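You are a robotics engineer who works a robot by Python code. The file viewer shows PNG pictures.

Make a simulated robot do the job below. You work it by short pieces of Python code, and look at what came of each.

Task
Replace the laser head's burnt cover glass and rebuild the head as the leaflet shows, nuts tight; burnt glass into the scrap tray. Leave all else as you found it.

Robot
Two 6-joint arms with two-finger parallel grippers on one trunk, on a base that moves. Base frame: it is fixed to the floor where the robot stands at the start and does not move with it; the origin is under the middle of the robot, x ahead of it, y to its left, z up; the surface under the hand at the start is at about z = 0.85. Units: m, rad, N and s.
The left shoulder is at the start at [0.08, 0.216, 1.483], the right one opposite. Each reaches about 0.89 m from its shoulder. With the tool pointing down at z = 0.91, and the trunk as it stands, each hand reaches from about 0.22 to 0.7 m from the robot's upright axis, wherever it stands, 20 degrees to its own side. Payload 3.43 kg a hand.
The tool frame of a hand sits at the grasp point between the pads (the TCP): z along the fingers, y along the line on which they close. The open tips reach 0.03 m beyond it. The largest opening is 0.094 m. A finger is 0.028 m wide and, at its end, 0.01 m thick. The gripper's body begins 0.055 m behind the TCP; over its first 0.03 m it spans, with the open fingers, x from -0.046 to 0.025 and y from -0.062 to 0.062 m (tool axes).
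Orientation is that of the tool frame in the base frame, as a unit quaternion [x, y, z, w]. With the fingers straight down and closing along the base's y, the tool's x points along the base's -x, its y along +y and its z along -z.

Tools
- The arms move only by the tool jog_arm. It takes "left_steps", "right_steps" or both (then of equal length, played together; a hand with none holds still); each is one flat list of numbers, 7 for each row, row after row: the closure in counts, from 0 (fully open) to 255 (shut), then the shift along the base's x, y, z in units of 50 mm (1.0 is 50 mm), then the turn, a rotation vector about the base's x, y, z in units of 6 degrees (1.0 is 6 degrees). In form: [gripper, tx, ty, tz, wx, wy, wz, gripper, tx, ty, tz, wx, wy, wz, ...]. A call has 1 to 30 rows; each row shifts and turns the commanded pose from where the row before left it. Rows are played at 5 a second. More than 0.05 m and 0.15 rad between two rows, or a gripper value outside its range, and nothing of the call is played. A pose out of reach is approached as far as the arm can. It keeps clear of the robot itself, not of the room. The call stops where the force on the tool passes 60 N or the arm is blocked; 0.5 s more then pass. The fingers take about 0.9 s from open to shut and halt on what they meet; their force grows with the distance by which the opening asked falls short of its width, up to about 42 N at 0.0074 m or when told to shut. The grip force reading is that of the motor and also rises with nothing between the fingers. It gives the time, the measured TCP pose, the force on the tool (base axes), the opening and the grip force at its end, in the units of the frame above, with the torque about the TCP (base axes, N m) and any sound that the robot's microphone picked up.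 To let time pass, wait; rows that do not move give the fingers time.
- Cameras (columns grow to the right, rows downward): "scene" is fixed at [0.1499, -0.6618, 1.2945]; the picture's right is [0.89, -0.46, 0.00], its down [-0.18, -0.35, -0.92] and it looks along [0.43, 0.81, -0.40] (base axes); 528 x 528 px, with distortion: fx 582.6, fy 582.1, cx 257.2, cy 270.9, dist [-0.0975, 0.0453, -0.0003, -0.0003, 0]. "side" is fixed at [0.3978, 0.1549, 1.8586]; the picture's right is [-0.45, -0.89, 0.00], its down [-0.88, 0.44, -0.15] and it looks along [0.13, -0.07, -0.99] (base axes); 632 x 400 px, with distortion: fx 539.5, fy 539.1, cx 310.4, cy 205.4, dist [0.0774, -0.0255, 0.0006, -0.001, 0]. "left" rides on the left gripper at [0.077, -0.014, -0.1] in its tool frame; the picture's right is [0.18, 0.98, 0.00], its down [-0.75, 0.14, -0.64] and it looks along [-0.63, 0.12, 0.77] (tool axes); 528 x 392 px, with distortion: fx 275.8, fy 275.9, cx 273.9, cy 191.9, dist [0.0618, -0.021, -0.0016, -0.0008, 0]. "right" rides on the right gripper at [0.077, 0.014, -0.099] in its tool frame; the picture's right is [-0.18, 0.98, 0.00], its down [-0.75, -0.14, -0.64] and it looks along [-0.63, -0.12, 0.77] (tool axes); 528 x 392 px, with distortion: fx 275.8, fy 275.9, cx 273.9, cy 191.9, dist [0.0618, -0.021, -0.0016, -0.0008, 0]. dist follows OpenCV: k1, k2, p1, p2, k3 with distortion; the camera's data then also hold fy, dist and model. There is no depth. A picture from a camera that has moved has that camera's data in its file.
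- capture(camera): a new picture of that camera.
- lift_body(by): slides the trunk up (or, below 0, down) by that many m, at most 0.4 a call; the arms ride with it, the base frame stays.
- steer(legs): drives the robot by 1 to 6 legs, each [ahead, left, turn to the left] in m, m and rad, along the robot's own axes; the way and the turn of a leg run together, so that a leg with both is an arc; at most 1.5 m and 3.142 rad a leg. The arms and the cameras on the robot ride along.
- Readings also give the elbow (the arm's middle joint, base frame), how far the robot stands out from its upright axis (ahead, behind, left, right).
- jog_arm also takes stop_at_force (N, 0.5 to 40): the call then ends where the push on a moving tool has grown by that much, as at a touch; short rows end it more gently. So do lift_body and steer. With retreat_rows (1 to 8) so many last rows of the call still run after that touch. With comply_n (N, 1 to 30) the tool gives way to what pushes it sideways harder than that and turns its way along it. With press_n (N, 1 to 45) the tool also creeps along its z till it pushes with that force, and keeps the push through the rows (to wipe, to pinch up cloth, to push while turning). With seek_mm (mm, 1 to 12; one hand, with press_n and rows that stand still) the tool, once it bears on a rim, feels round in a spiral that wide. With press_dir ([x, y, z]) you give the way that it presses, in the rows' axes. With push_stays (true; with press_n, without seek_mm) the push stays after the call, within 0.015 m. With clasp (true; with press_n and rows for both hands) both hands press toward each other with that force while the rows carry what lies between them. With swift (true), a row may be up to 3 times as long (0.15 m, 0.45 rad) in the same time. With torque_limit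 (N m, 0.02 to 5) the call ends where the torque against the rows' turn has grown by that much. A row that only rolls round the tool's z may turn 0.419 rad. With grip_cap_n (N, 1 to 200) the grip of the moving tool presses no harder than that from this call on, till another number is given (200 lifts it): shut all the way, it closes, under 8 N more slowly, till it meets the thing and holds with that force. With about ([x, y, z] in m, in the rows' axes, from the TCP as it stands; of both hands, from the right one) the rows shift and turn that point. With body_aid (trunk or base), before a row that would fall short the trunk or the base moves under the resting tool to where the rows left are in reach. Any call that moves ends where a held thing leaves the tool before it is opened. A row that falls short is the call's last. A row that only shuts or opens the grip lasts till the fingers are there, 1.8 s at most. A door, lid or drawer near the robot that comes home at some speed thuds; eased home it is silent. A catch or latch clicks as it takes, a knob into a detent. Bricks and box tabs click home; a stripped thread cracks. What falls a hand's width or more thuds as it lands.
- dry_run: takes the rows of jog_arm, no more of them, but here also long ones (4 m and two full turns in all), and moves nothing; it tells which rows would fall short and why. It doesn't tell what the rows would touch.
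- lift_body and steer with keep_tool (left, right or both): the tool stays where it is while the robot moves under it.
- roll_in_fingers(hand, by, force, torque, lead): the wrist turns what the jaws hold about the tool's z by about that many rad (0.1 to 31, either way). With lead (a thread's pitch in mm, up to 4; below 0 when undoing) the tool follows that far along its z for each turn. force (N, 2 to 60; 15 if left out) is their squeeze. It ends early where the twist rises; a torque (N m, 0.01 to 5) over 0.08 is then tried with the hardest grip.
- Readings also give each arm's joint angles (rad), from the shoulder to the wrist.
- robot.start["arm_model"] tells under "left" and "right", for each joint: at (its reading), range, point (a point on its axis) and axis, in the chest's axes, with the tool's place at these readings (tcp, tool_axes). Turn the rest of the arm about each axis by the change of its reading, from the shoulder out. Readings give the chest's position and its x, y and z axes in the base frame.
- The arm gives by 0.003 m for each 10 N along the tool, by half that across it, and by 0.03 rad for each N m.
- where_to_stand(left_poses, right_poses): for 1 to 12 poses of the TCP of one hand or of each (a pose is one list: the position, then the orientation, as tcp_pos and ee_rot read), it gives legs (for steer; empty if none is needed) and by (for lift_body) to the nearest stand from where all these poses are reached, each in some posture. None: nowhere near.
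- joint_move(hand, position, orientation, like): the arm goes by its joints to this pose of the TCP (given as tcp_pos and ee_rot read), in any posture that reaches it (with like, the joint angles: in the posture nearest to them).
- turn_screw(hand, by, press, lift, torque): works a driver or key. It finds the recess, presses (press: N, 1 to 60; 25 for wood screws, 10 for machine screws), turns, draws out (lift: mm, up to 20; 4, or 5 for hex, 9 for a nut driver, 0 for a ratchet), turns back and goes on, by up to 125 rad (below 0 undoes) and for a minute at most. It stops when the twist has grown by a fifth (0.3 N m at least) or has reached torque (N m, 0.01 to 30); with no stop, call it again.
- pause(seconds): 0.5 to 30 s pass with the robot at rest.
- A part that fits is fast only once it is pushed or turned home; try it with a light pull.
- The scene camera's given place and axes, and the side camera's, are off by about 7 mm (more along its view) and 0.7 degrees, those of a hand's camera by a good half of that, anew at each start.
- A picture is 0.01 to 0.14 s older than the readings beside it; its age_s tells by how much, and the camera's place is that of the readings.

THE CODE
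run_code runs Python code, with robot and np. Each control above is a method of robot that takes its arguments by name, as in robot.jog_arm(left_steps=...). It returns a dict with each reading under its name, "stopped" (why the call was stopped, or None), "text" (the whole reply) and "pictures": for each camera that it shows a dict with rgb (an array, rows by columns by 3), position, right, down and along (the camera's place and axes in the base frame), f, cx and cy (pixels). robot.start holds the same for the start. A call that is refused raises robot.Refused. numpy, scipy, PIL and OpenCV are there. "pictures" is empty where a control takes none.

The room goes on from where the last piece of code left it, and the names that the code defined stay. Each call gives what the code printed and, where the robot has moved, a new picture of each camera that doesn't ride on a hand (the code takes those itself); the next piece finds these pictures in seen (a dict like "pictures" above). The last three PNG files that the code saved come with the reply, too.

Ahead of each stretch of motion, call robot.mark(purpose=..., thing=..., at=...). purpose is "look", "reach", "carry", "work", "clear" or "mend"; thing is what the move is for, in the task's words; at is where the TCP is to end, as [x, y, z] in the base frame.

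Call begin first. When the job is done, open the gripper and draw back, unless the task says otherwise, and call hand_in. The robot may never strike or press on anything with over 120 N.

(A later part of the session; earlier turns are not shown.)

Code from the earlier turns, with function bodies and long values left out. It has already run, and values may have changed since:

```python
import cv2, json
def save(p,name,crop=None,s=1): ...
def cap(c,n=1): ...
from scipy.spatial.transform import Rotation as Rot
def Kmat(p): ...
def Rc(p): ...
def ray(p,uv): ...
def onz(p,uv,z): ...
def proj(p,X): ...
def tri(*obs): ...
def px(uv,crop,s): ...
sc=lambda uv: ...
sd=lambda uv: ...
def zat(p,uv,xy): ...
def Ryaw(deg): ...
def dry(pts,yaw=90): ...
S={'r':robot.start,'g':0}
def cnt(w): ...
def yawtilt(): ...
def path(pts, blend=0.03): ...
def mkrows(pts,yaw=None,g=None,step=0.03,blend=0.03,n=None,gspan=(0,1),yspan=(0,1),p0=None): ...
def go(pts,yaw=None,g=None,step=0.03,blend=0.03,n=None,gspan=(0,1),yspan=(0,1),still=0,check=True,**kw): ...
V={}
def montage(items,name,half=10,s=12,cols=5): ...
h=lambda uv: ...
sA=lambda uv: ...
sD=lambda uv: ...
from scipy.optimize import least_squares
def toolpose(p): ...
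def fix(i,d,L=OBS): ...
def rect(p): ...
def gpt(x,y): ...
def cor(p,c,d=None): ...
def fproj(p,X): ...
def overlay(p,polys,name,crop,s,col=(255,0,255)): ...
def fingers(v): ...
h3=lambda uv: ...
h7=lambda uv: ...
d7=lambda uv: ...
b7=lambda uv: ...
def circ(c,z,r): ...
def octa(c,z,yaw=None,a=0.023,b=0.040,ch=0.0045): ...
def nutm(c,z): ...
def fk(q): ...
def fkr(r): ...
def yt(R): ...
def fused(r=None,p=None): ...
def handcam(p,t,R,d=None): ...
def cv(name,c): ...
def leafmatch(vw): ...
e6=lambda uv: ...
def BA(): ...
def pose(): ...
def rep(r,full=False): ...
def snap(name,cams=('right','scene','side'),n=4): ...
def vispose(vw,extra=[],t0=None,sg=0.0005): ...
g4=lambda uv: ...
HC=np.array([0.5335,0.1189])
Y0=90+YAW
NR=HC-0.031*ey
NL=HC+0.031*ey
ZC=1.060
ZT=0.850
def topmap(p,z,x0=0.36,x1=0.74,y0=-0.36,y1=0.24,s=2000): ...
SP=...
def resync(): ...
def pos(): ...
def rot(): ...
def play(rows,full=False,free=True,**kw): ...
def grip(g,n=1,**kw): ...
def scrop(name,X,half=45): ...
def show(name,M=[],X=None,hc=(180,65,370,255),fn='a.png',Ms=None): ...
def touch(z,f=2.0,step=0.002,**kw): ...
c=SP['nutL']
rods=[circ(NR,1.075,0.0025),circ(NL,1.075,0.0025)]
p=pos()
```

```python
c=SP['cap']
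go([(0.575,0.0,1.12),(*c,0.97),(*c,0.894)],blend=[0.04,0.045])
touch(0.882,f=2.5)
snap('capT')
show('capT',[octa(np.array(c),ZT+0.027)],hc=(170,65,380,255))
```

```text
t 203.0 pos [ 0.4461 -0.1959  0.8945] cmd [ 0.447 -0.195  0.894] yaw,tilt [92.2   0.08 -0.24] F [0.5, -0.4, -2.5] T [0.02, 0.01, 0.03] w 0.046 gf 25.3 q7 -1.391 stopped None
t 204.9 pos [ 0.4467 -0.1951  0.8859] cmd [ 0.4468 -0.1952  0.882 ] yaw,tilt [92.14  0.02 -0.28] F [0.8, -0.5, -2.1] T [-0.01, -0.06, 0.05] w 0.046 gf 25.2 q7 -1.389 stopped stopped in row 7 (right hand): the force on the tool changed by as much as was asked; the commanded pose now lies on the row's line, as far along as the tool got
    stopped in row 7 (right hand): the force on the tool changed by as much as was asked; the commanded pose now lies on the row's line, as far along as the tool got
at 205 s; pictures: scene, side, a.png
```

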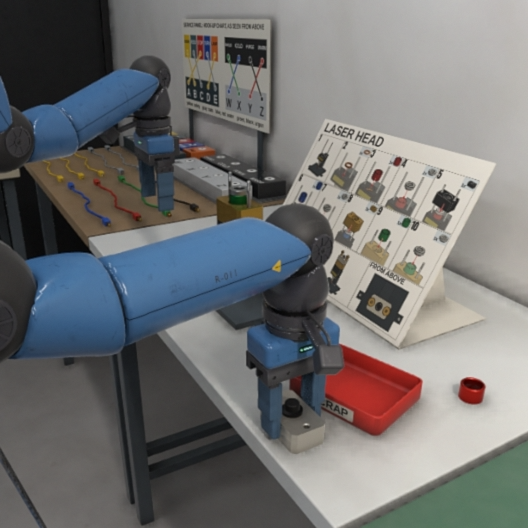

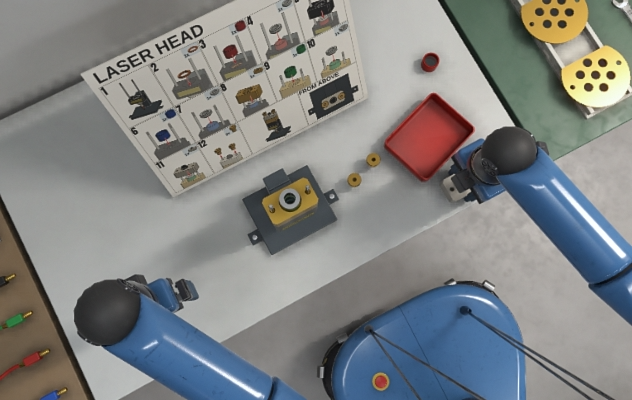

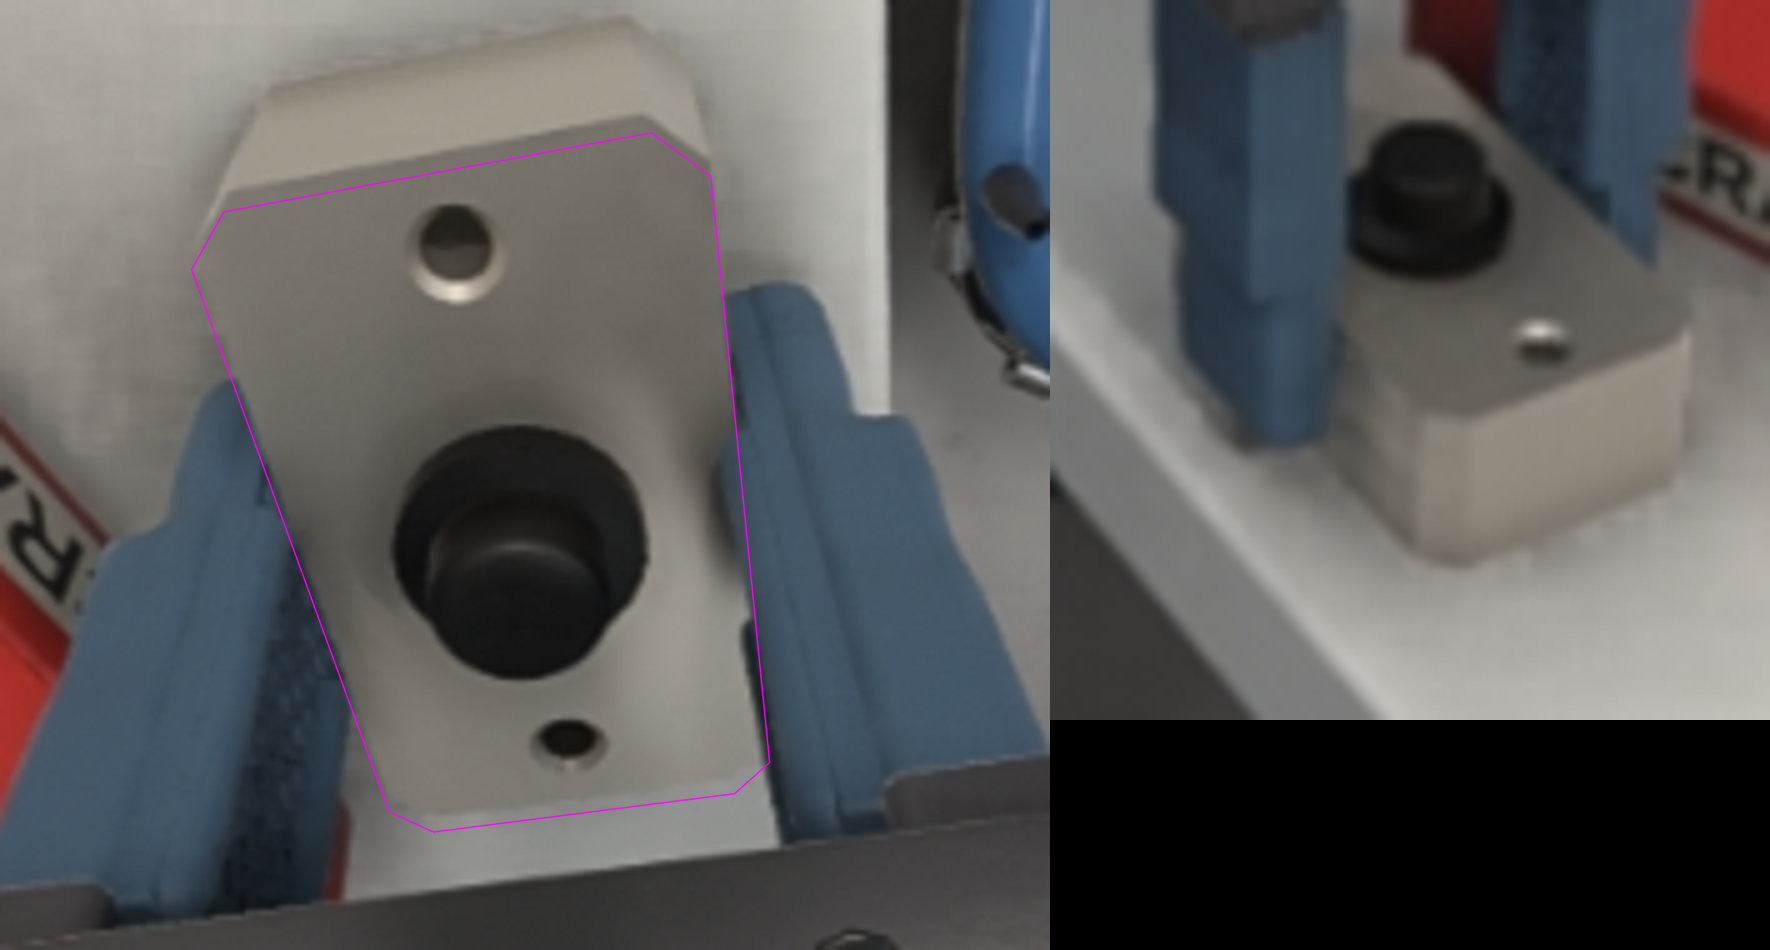

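```python
REST={'cap':pos()}
robot.mark(purpose='clear',thing='top cap',at=[*c,0.95])
grip(cnt(0.058))
snap('capRel',cams=('right',))
robot.mark(purpose='reach',thing='gold body with the green lens',at=[*HC,1.037])
go([(*c,0.97),(0.545,0.04,1.10),(*HC,1.10),(*HC,1.037)],yaw=Y0,blend=[0.045,0.05,0.025])
snap('gold0');vispose('gold0',t0=(S['cmd']+S['t'])/2)
rods=[circ(NR,1.075,0.003),circ(NL,1.075,0.003)]
show('gold0',[octa(HC,1.033),circ(HC,1.054,0.015)]+rods,hc=(170,65,380,255),X=np.r_[HC,1.02])
```

```text
t 205.7 pos [ 0.4465 -0.1943  0.8847] cmd [ 0.4468 -0.1952  0.8859] yaw,tilt [92.19  0.05 -0.26] F [1.1, -0.7, -0.5] T [0.0, 0.01, 0.01] w 0.0582 gf 0.1 q7 -1.388 stopped None
    right_mean force: [0.2, 0.04, -0.62]
t 210.6 pos [0.5337 0.1189 1.0361] cmd [0.5335 0.1189 1.037 ] yaw,tilt [92.1  -0.18  0.26] F [-0.3, 0.3, 0.6] T [0.01, -0.01, -0.01] w 0.0582 gf 0.1 q7 -0.894 stopped None
vis gold0 11 [0.5335 0.1189 1.0367] [92.1  -0.17  0.26] sig [0.0002 0.0002 0.0003] rms 0.23
at 211 s; pictures: scene, side, a.png
```

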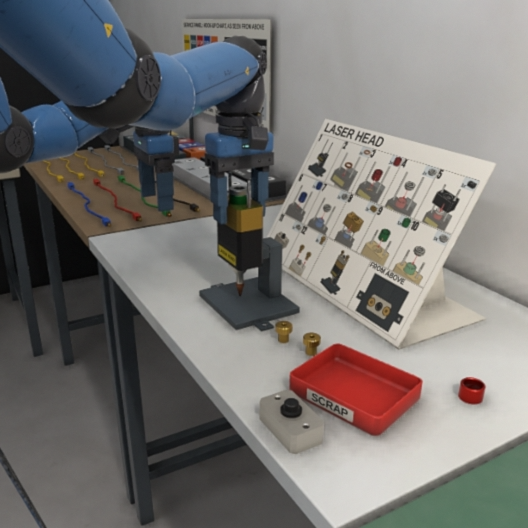

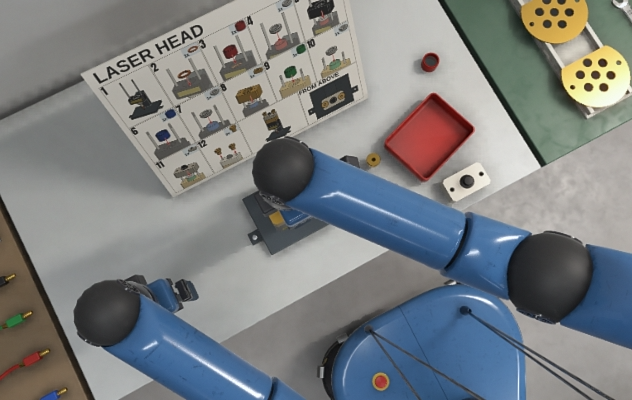

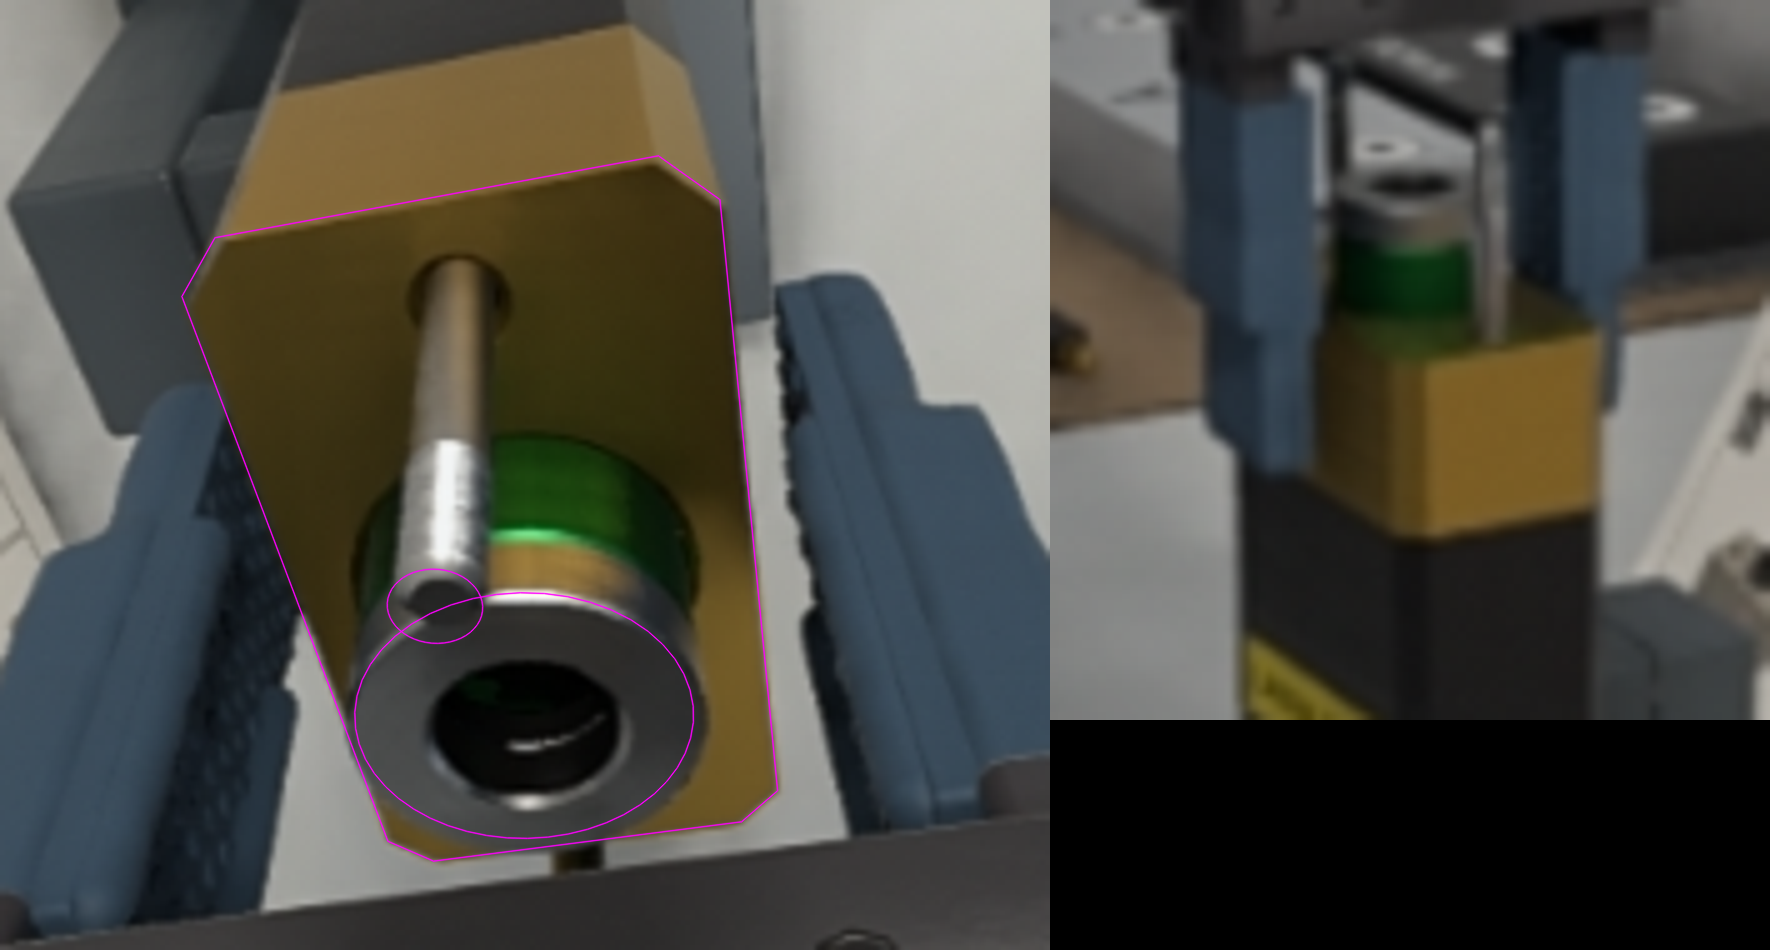

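```python
grip(255,grip_cap_n=25)
snap('goldG')
robot.mark(purpose='carry',thing='gold body with the green lens, to the table',at=[*SP['gold'],0.887])
p=pos()
go([(p[0],p[1],1.123)],n=18,stop_at_force=12)
snap('goldUp');vispose('goldUp',t0=(S['cmd']+S['t'])/2)
show('goldUp',[octa(HC,1.033+0.086)]+rods,hc=(170,65,380,255),X=np.r_[HC,1.06])
```

```text
t 212.2 pos [0.533  0.119  1.0369] cmd [0.5336 0.1189 1.0367] yaw,tilt [91.68 -0.24  0.26] F [0.2, -1.4, -0.6] T [0.01, 0.04, 0.03] w 0.05 gf 25.1 q7 -0.885 stopped None
    right_mean force: [-0.45, -0.05, 0.12]
t 217.1 pos [0.533  0.119  1.1223] cmd [0.5336 0.1189 1.123 ] yaw,tilt [91.57 -0.27  0.22] F [0.6, -0.7, -3.5] T [0.04, 0.02, -0.03] w 0.05 gf 24.2 q7 -0.881 stopped None
vis goldUp 18 [0.5329 0.1188 1.1229] [91.57 -0.26  0.25] sig [0.0002 0.0003 0.0003] rms 0.28
at 217 s; pictures: scene, side, a.png
```

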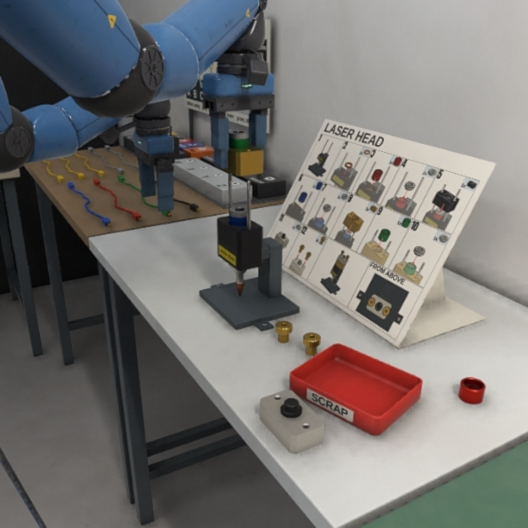

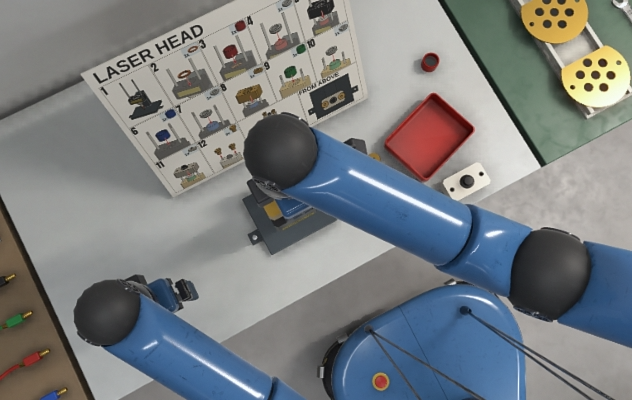

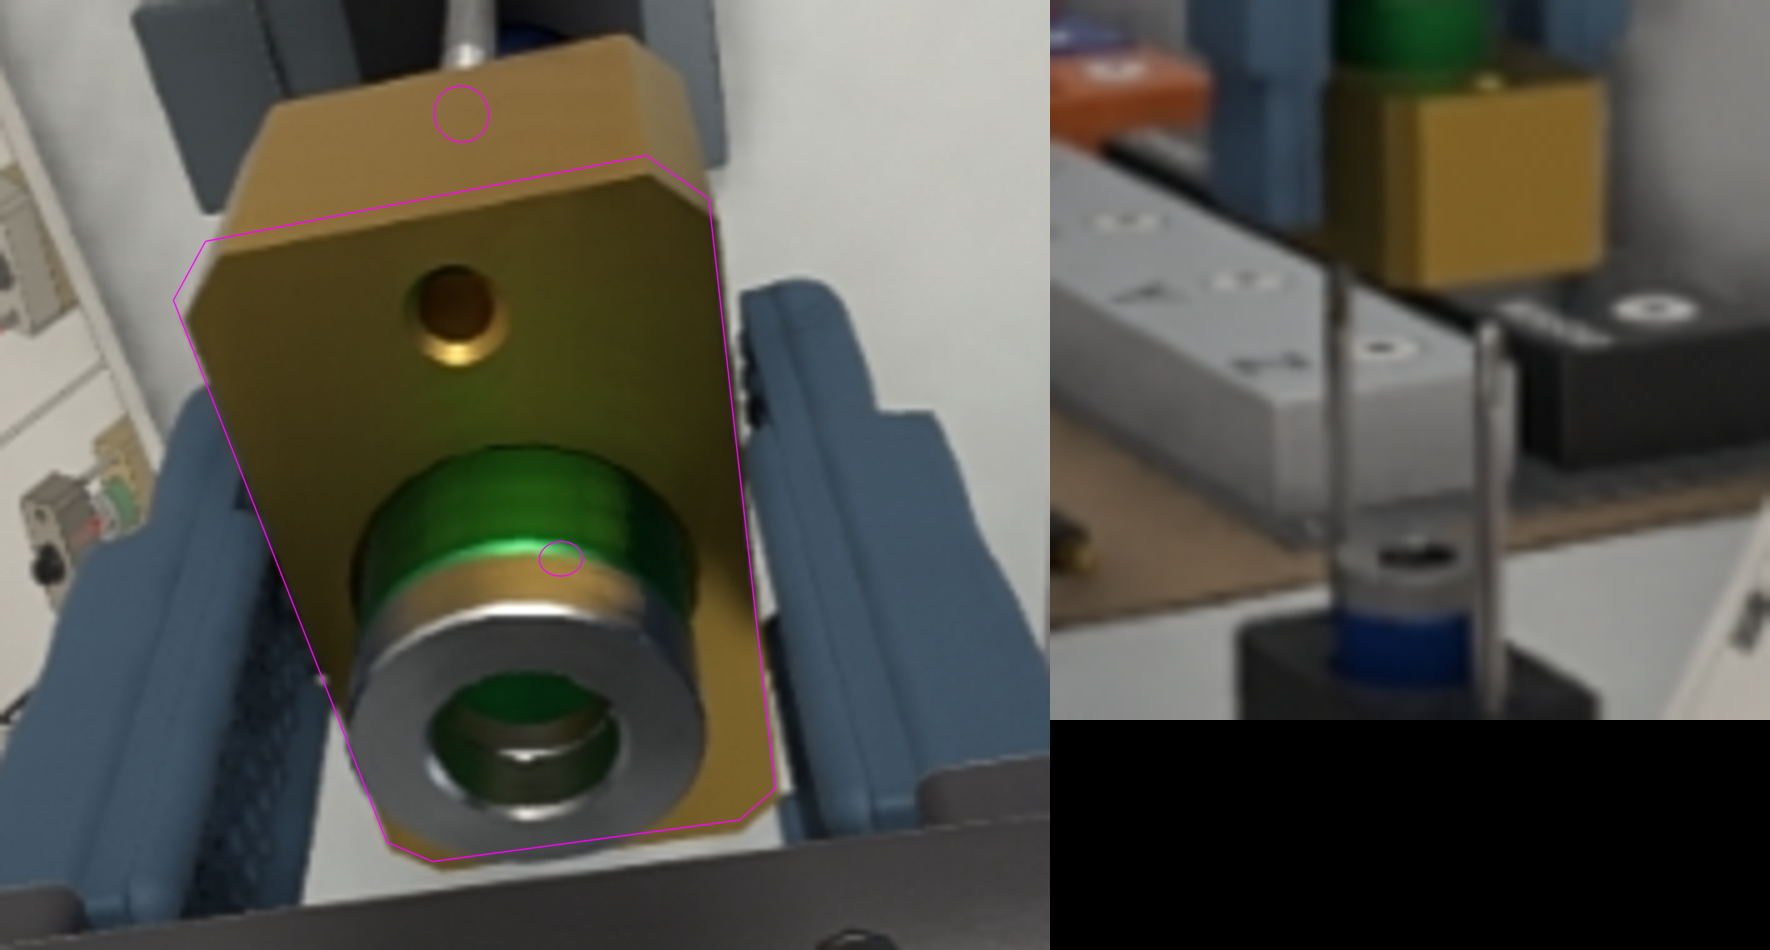

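```python
from scipy.ndimage import map_coordinates,gaussian_filter
def toolcam(p): return handcam(p,np.zeros(3),Ryaw(90).as_matrix())   # frame: TCP origin, axes like the base at yaw 90
def body_edges(hgt,bottom=True):
    o=octa(np.zeros(2),0,yaw=0,ch=0.005);Ps=[];Ts=[]
    def seg(a,b,lo=0.12,hi=0.88):
        L=np.linalg.norm(b-a)
        for t in np.linspace(lo,hi,max(3,int(L*(hi-lo)/0.0012))): Ps.append(a+t*(b-a));Ts.append((b-a)/L)
    for i in (0,2,4,5,6): seg(o[i],o[i+1])
    seg(o[1],o[2],0.02,0.14);seg(o[1],o[2],0.8,0.97)
    for i in (3,7): seg(o[i],o[i+1],0.03,0.2);seg(o[i],o[i+1],0.8,0.97)
    if bottom:
        dz=np.array([0,0,-hgt]);seg(o[5]+dz,o[6]+dz);seg(o[4]+dz,o[5]+dz);seg(o[5],o[5]+dz)
    return np.array(Ps),np.array(Ts)
def circ_edges(specs):
    Ps=[];Ts=[]
    for r,z,a0,a1 in specs:
        a=np.radians(np.arange(a0,a1,5));Ps.append(np.c_[r*np.cos(a),r*np.sin(a),0*a+z]);Ts.append(np.c_[-np.sin(a),np.cos(a),0*a])
    return np.vstack(Ps),np.vstack(Ts)
def efit(p,model,x0,sig,rng=(5,3,2,1.5),out=None,crop=(170,65,380,255)):
    # x: position (3), rotation vector in degrees (3)
    Ps,Ts=model;im=gaussian_filter(np.sqrt(p['rgb'].astype(float))*16,(0.6,0.6,0));x0=np.array(x0,float);x=x0.copy();sig=np.array(sig,float)
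    tf=lambda x,Q:Rot.from_rotvec(x[3:],degrees=True).apply(Q)+x[:3]
    for R_ in rng:
        u=fproj(p,tf(x,Ps));t=fproj(p,tf(x,Ps+Ts*1e-4))-u;t/=np.linalg.norm(t,axis=1)[:,None];n=t[:,::-1]*[1,-1]
        ss=np.arange(-R_-0.5,R_+0.51,0.1);q=u[:,None]+ss[None,:,None]*n[:,None]
        I=np.stack([map_coordinates(im[...,k],[q[...,1],q[...,0]],order=3,mode='nearest') for k in range(3)],-1)
        g=np.linalg.norm(I[:,10:]-I[:,:-10],axis=2);j=g.argmax(1);ok=(g.max(1)>5)&(j>0)&(j<g.shape[1]-1);e=u+ss[j+5][:,None]*n
        f=lambda x:np.r_[(((fproj(p,tf(x,Ps))-e)*n).sum(1))[ok]/0.35,(x-x0)/sig]
        r=least_squares(f,x,loss='cauchy' if R_<3 else 'soft_l1',x_scale=[.001]*3+[1]*3);x=r.x
    sg=np.sqrt(np.diag(np.linalg.inv(r.jac.T@r.jac+np.diag(1/sig**2))))
    print('fit mm',(x[:3]*1000).round(2),'deg',x[3:].round(2),'n',ok.sum(),'/',len(ok),'med %.2f px'%(np.median(np.abs(r.fun[:-6]))*0.35),'sig',(sg*([1000]*3+[1]*3)).round(2))
    if out is not None:
        s=4;a=overlay(p,[],None,crop,s)
        for w in (fproj(p,tf(x,Ps))-crop[:2]+0.5)*s-0.5: cv2.circle(a,(int(round(w[0])),int(round(w[1]))),1,(255,0,255),-1)
        out.append(a)
    return x
o=[];SG=[.003]*3+[2,2,3]
FIT={}
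for k,z,hh in(('capG',-0.01,0.027),('capUp',-0.01,0.027),('capRel',-0.01,0.027),('gold0',-0.004,0.034),('goldG',-0.004,0.034),('goldUp',-0.004,0.034)):
    print(k,end=' ');FIT[k]=efit(toolcam(V[k]['right']),body_edges(hh),[0,0,z,0,0,0],SG,out=o)
save(np.hstack(o[3:5]),'a.png');save(np.hstack([o[1],o[5]]),'b.png')
save(np.hstack([overlay(cv(k,'scene'),[],None,(205,110,285,190),9) for k in('capUp','goldUp')]),'c.png')
```

```text
capG fit mm [  0.16  -1.15 -10.02] deg [ 0.2   0.2  -0.26] n 97 / 125 med 0.09 px sig [0.05 0.05 0.12 0.08 0.21 0.09]
capUp fit mm [ 0.14 -1.18 -9.99] deg [ 0.17  0.14 -0.25] n 97 / 125 med 0.08 px sig [0.04 0.05 0.11 0.08 0.2  0.08]
capRel fit mm [ 0.47 -1.52 -9.6 ] deg [ 0.2  -0.04 -0.26] n 88 / 125 med 0.10 px sig [0.04 0.06 0.15 0.1  0.27 0.08]
gold0 fit mm [-0.08  0.18 -3.33] deg [-0.63 -0.05 -0.24] n 129 / 129 med 0.10 px sig [0.04 0.05 0.11 0.07 0.14 0.06]
goldG fit mm [ 0.17  0.91 -2.76] deg [-0.6  -0.03  0.21] n 121 / 129 med 0.11 px sig [0.05 0.06 0.13 0.07 0.15 0.07]
goldUp fit mm [ 0.19  0.83 -2.63] deg [-0.67  0.13  0.27] n 121 / 129 med 0.16 px sig [0.05 0.07 0.14 0.09 0.16 0.07]
at 217 s; pictures: a.png, b.png, c.png
```

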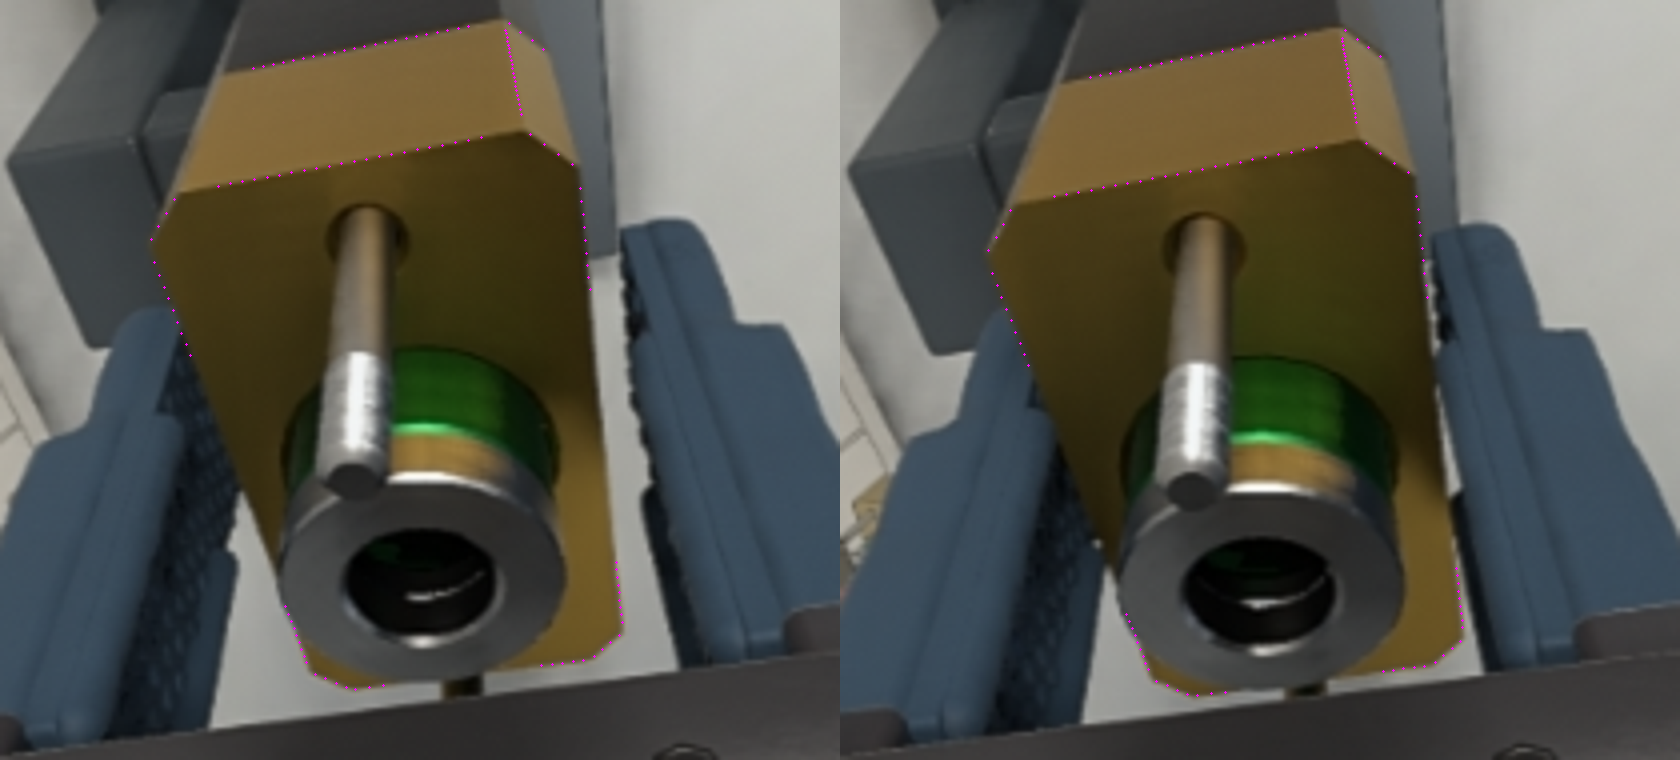

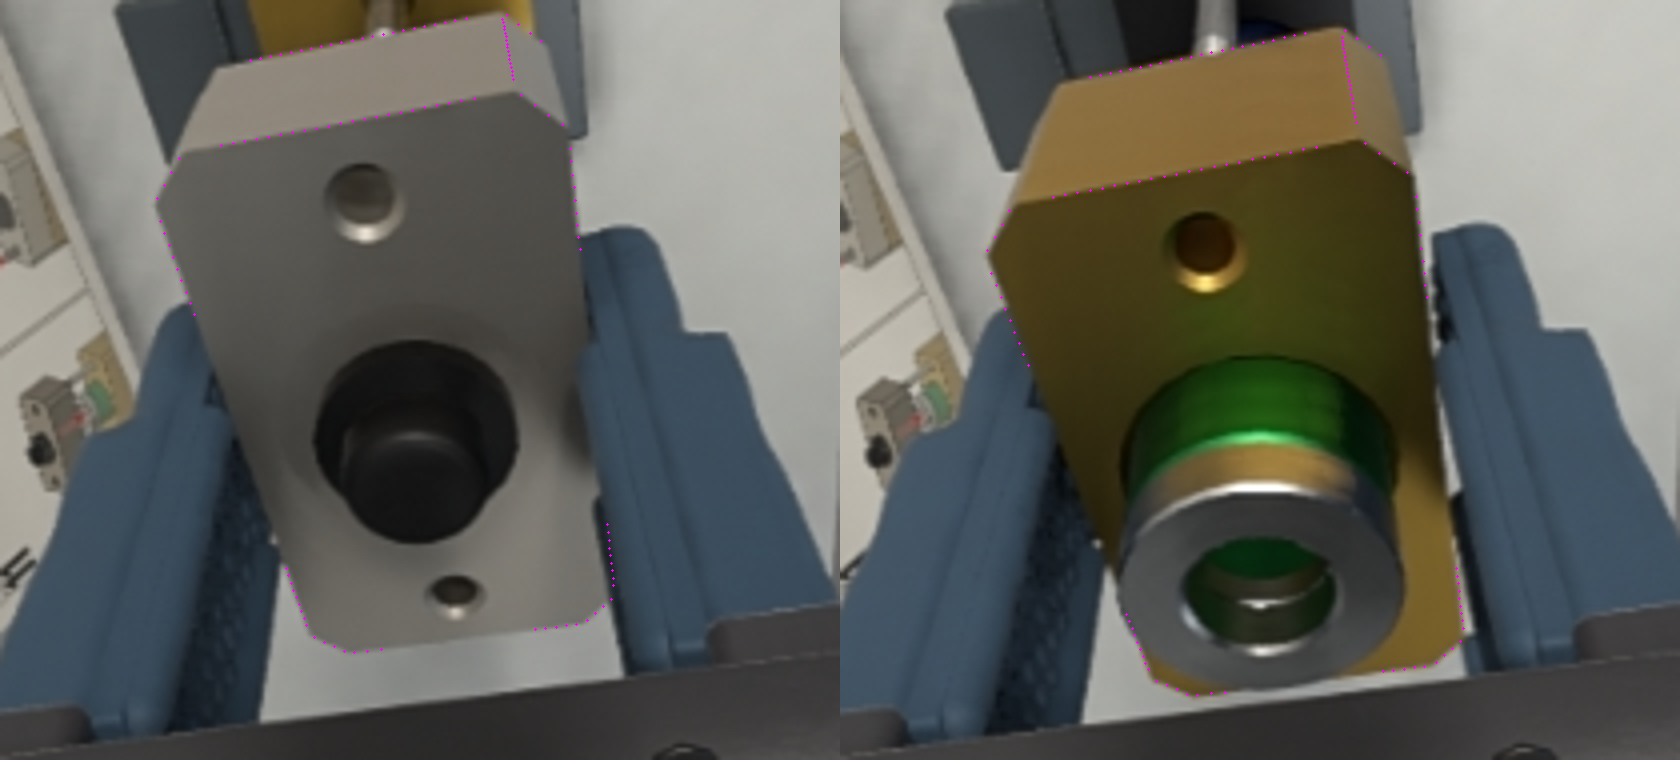

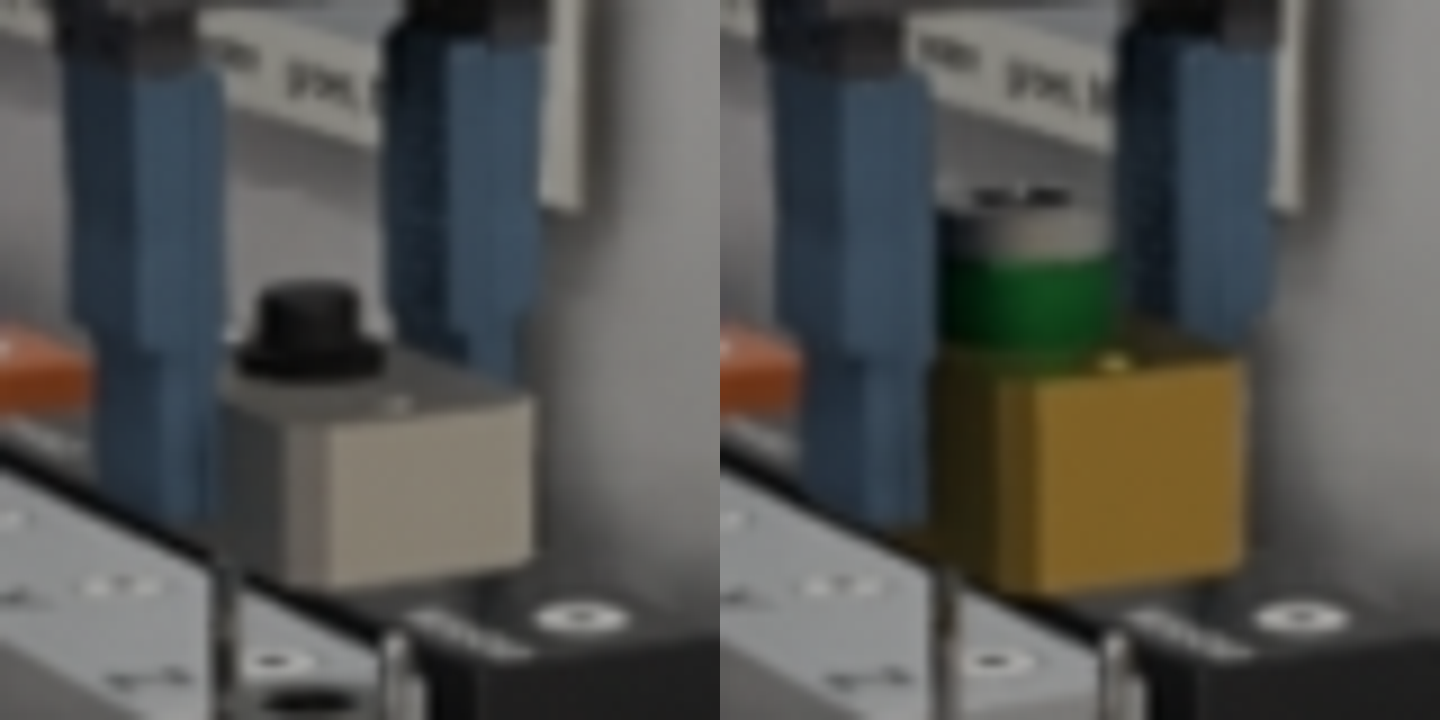

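```python
c=SP['gold']
go([(0.572,0.005,1.12),(*c,0.98),(*c,0.894)],blend=[0.04,0.045],step=0.025)
touch(0.882,f=2.5)
snap('goldT')
o=[];FIT['goldT']=efit(toolcam(V['goldT']['right']),body_edges(0.034),FIT['goldUp'],SG,out=o)
show('goldT',[],hc=(170,65,380,255))
```

```text
t 221.8 pos [ 0.4395 -0.08    0.894 ] cmd [ 0.44  -0.08   0.894] yaw,tilt [91.71 -0.22  0.26] F [0.7, -0.5, -2.9] T [-0.04, 0.02, 0.0] w 0.05 gf 24.9 q7 -1.105 stopped None
t 223.4 pos [ 0.439  -0.0805  0.8866] cmd [ 0.4399 -0.08    0.882 ] yaw,tilt [91.69 -0.24  0.19] F [1.6, -0.8, -1.6] T [-0.04, -0.03, 0.01] w 0.05 gf 25.0 q7 -1.105 stopped stopped in row 6 (right hand): the force on the tool changed by as much as was asked; the commanded pose now lies on the row's line, as far along as the tool got
    stopped in row 6 (right hand): the force on the tool changed by as much as was asked; the commanded pose now lies on the row's line, as far along as the tool got
fit mm [ 0.12  0.95 -2.85] deg [-0.53 -0.06  0.21] n 115 / 129 med 0.10 px sig [0.05 0.05 0.11 0.07 0.17 0.08]
at 223 s; pictures: scene, side, a.png
```

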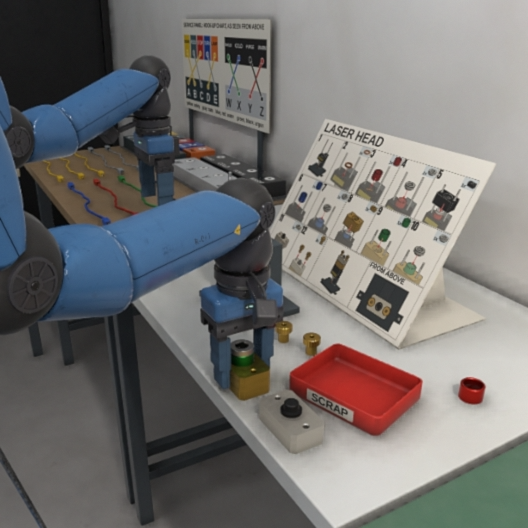

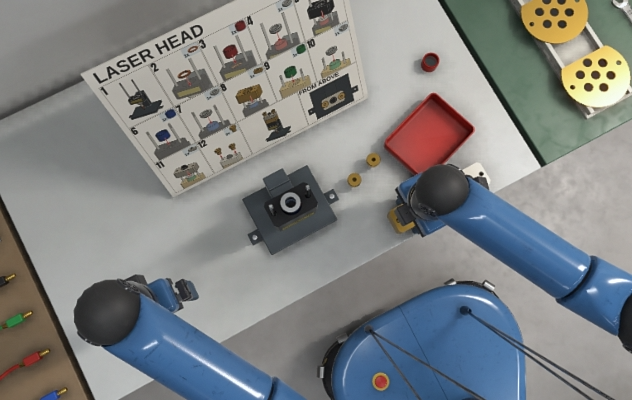

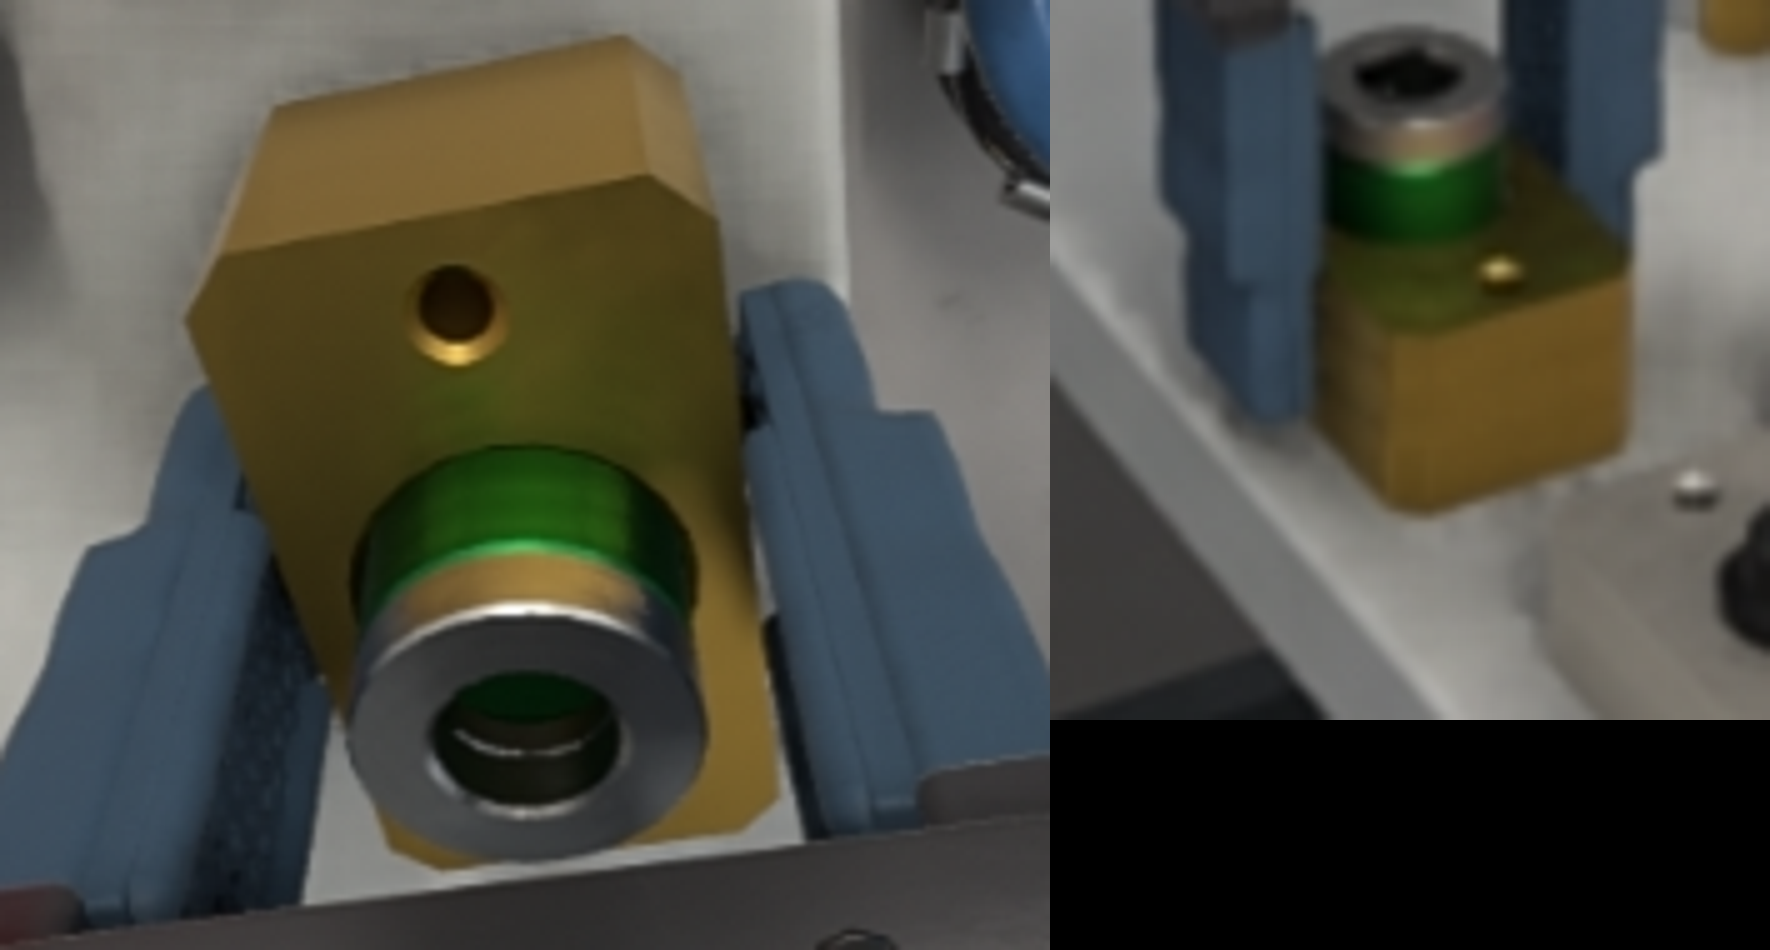

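```python
def box(v,x0,x1,y0,y1,z0,z1):
    t,R=v.get('t2',v['t']),v.get('R2',v['R'])
    r=lambda z:np.array([[x0,y0,z],[x1,y0,z],[x1,y1,z],[x0,y1,z],[x0,y0,z]])@R.T+t
    return [r(z0),r(z1)]
ims=[]
for k in('G','N'):
    u=proj(cv(k,'scene'),V[k]['t']+[0,0,0.075])[0].astype(int);cr=(u[0]-45,u[1]-40,u[0]+35,u[1]+30)
    ims.append(np.hstack([overlay(cv(k,'scene'),[],None,cr,9),overlay(cv(k,'scene'),box(V[k],-.0245,.0245,-.047,.047,-.055,-.075)[:1]+box(V[k],-.046,-.0245,-.015,.015,-.075,-.11),None,cr,9)]))
save(np.clip(np.vstack(ims)*1.6,0,255).astype(np.uint8),'a.png')
k='O';u=proj(cv(k,'side'),V[k]['t']+[0,0,0.075])[0].astype(int);cr=(u[0]-45,u[1]-40,u[0]+35,u[1]+40)
save(np.hstack([overlay(cv(k,'side'),[],None,cr,9),overlay(cv(k,'side'),box(V[k],-.0245,.0245,-.047,.047,-.055,-.075)[:1]+box(V[k],-.046,-.0245,-.015,.015,-.075,-.11),None,cr,9)]),'b.png')
```

```text
at 223 s; pictures: a.png, b.png
```

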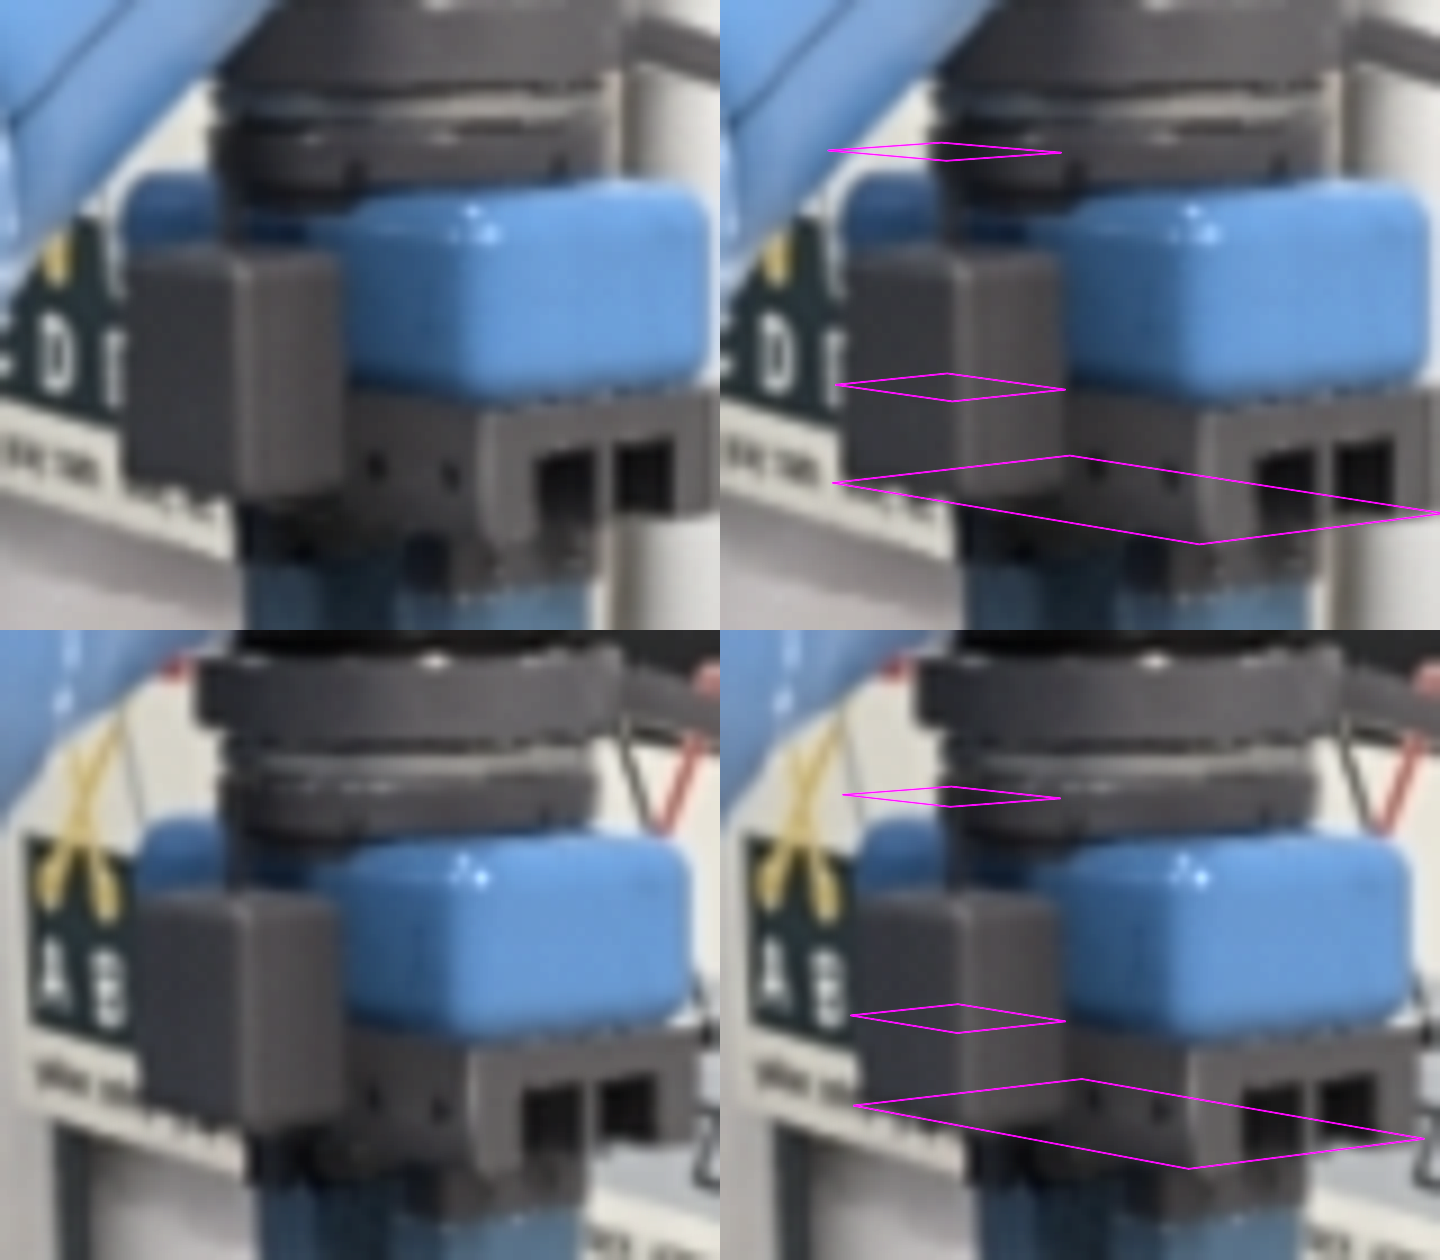

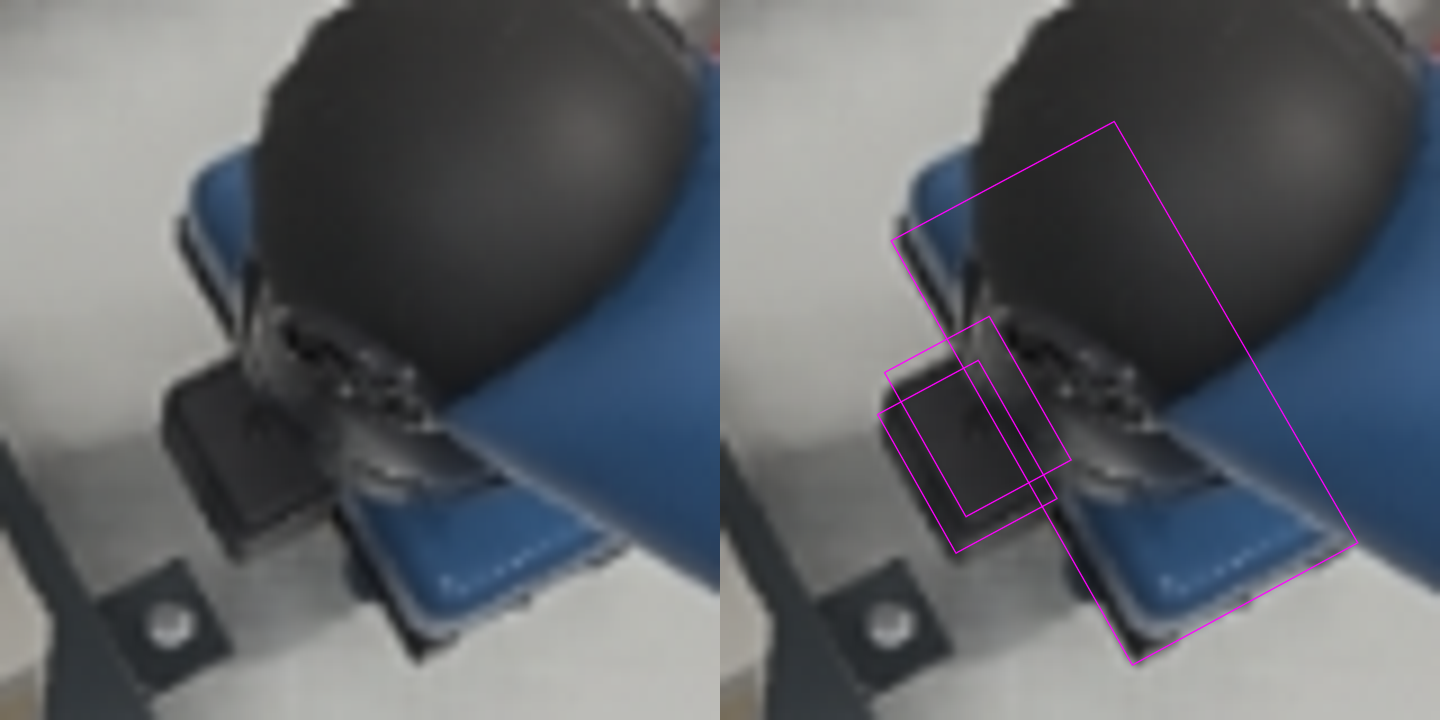

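```python
REST['gold']=pos()
robot.mark(purpose='clear',thing='gold body',at=[*c,0.96])
grip(cnt(0.061))
snap('goldRel',cams=('right',))
FIT['goldRel']=efit(toolcam(V['goldRel']['right']),body_edges(0.034),FIT['goldUp'],SG)
robot.mark(purpose='reach',thing='black body with the blue lens',at=[*HC,1.0195])
go([(*c,0.99),(0.54,0.03,1.09),(*HC,1.09),(*HC,1.026)],yaw=Y0,blend=[0.04,0.04,0.025])
touch(1.0195,f=3)
snap('blk0');vispose('blk0',t0=(S['cmd']+S['t'])/2)
o=[];FIT['blk0']=efit(toolcam(V['blk0']['right']),body_edges(0.034,False),[0,0,-0.0205,0,0,0],SG,out=o);save(o[0],'b.png')
show('blk0',[octa(HC,0.999),octa(HC,0.965),circ(HC,1.020,0.016)]+rods,hc=(170,65,380,255),X=np.r_[HC,1.02])
```

```text
t 224.2 pos [ 0.4389 -0.0815  0.8857] cmd [ 0.4399 -0.08    0.8866] yaw,tilt [91.7  -0.18  0.24] F [0.5, -0.1, 0.0] T [0.0, -0.02, 0.02] w 0.061 gf 0.0 q7 -1.107 stopped None
    right_mean force: [-0.16, -0.01, -0.35]
fit mm [ 0.4   1.72 -2.47] deg [-0.54 -0.06  0.23] n 126 / 129 med 0.10 px sig [0.04 0.05 0.1  0.07 0.15 0.06]
t 228.5 pos [0.5321 0.1186 1.0258] cmd [0.5335 0.1189 1.026 ] yaw,tilt [91.72  0.36  0.14] F [-0.1, -0.2, -0.3] T [0.02, -0.01, 0.02] w 0.061 gf 0.2 q7 -0.883 stopped None
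t 229.7 pos [0.532  0.1175 1.0194] cmd [0.533  0.1188 1.0195] yaw,tilt [91.71  0.34  0.11] F [0.2, -0.5, 0.0] T [0.02, 0.03, 0.03] w 0.061 gf 0.0 q7 -0.883 stopped None
vis blk0 8 [0.5319 0.1179 1.0195] [91.69  0.32  0.12] sig [0.0003 0.0003 0.0003] rms 0.35
fit mm [  1.59   1.59 -21.64] deg [0.02 0.25 0.1 ] n 76 / 82 med 0.10 px sig [0.04 0.1  0.18 0.17 0.32 0.09]
at 230 s; pictures: scene, side, b.png, a.png
```

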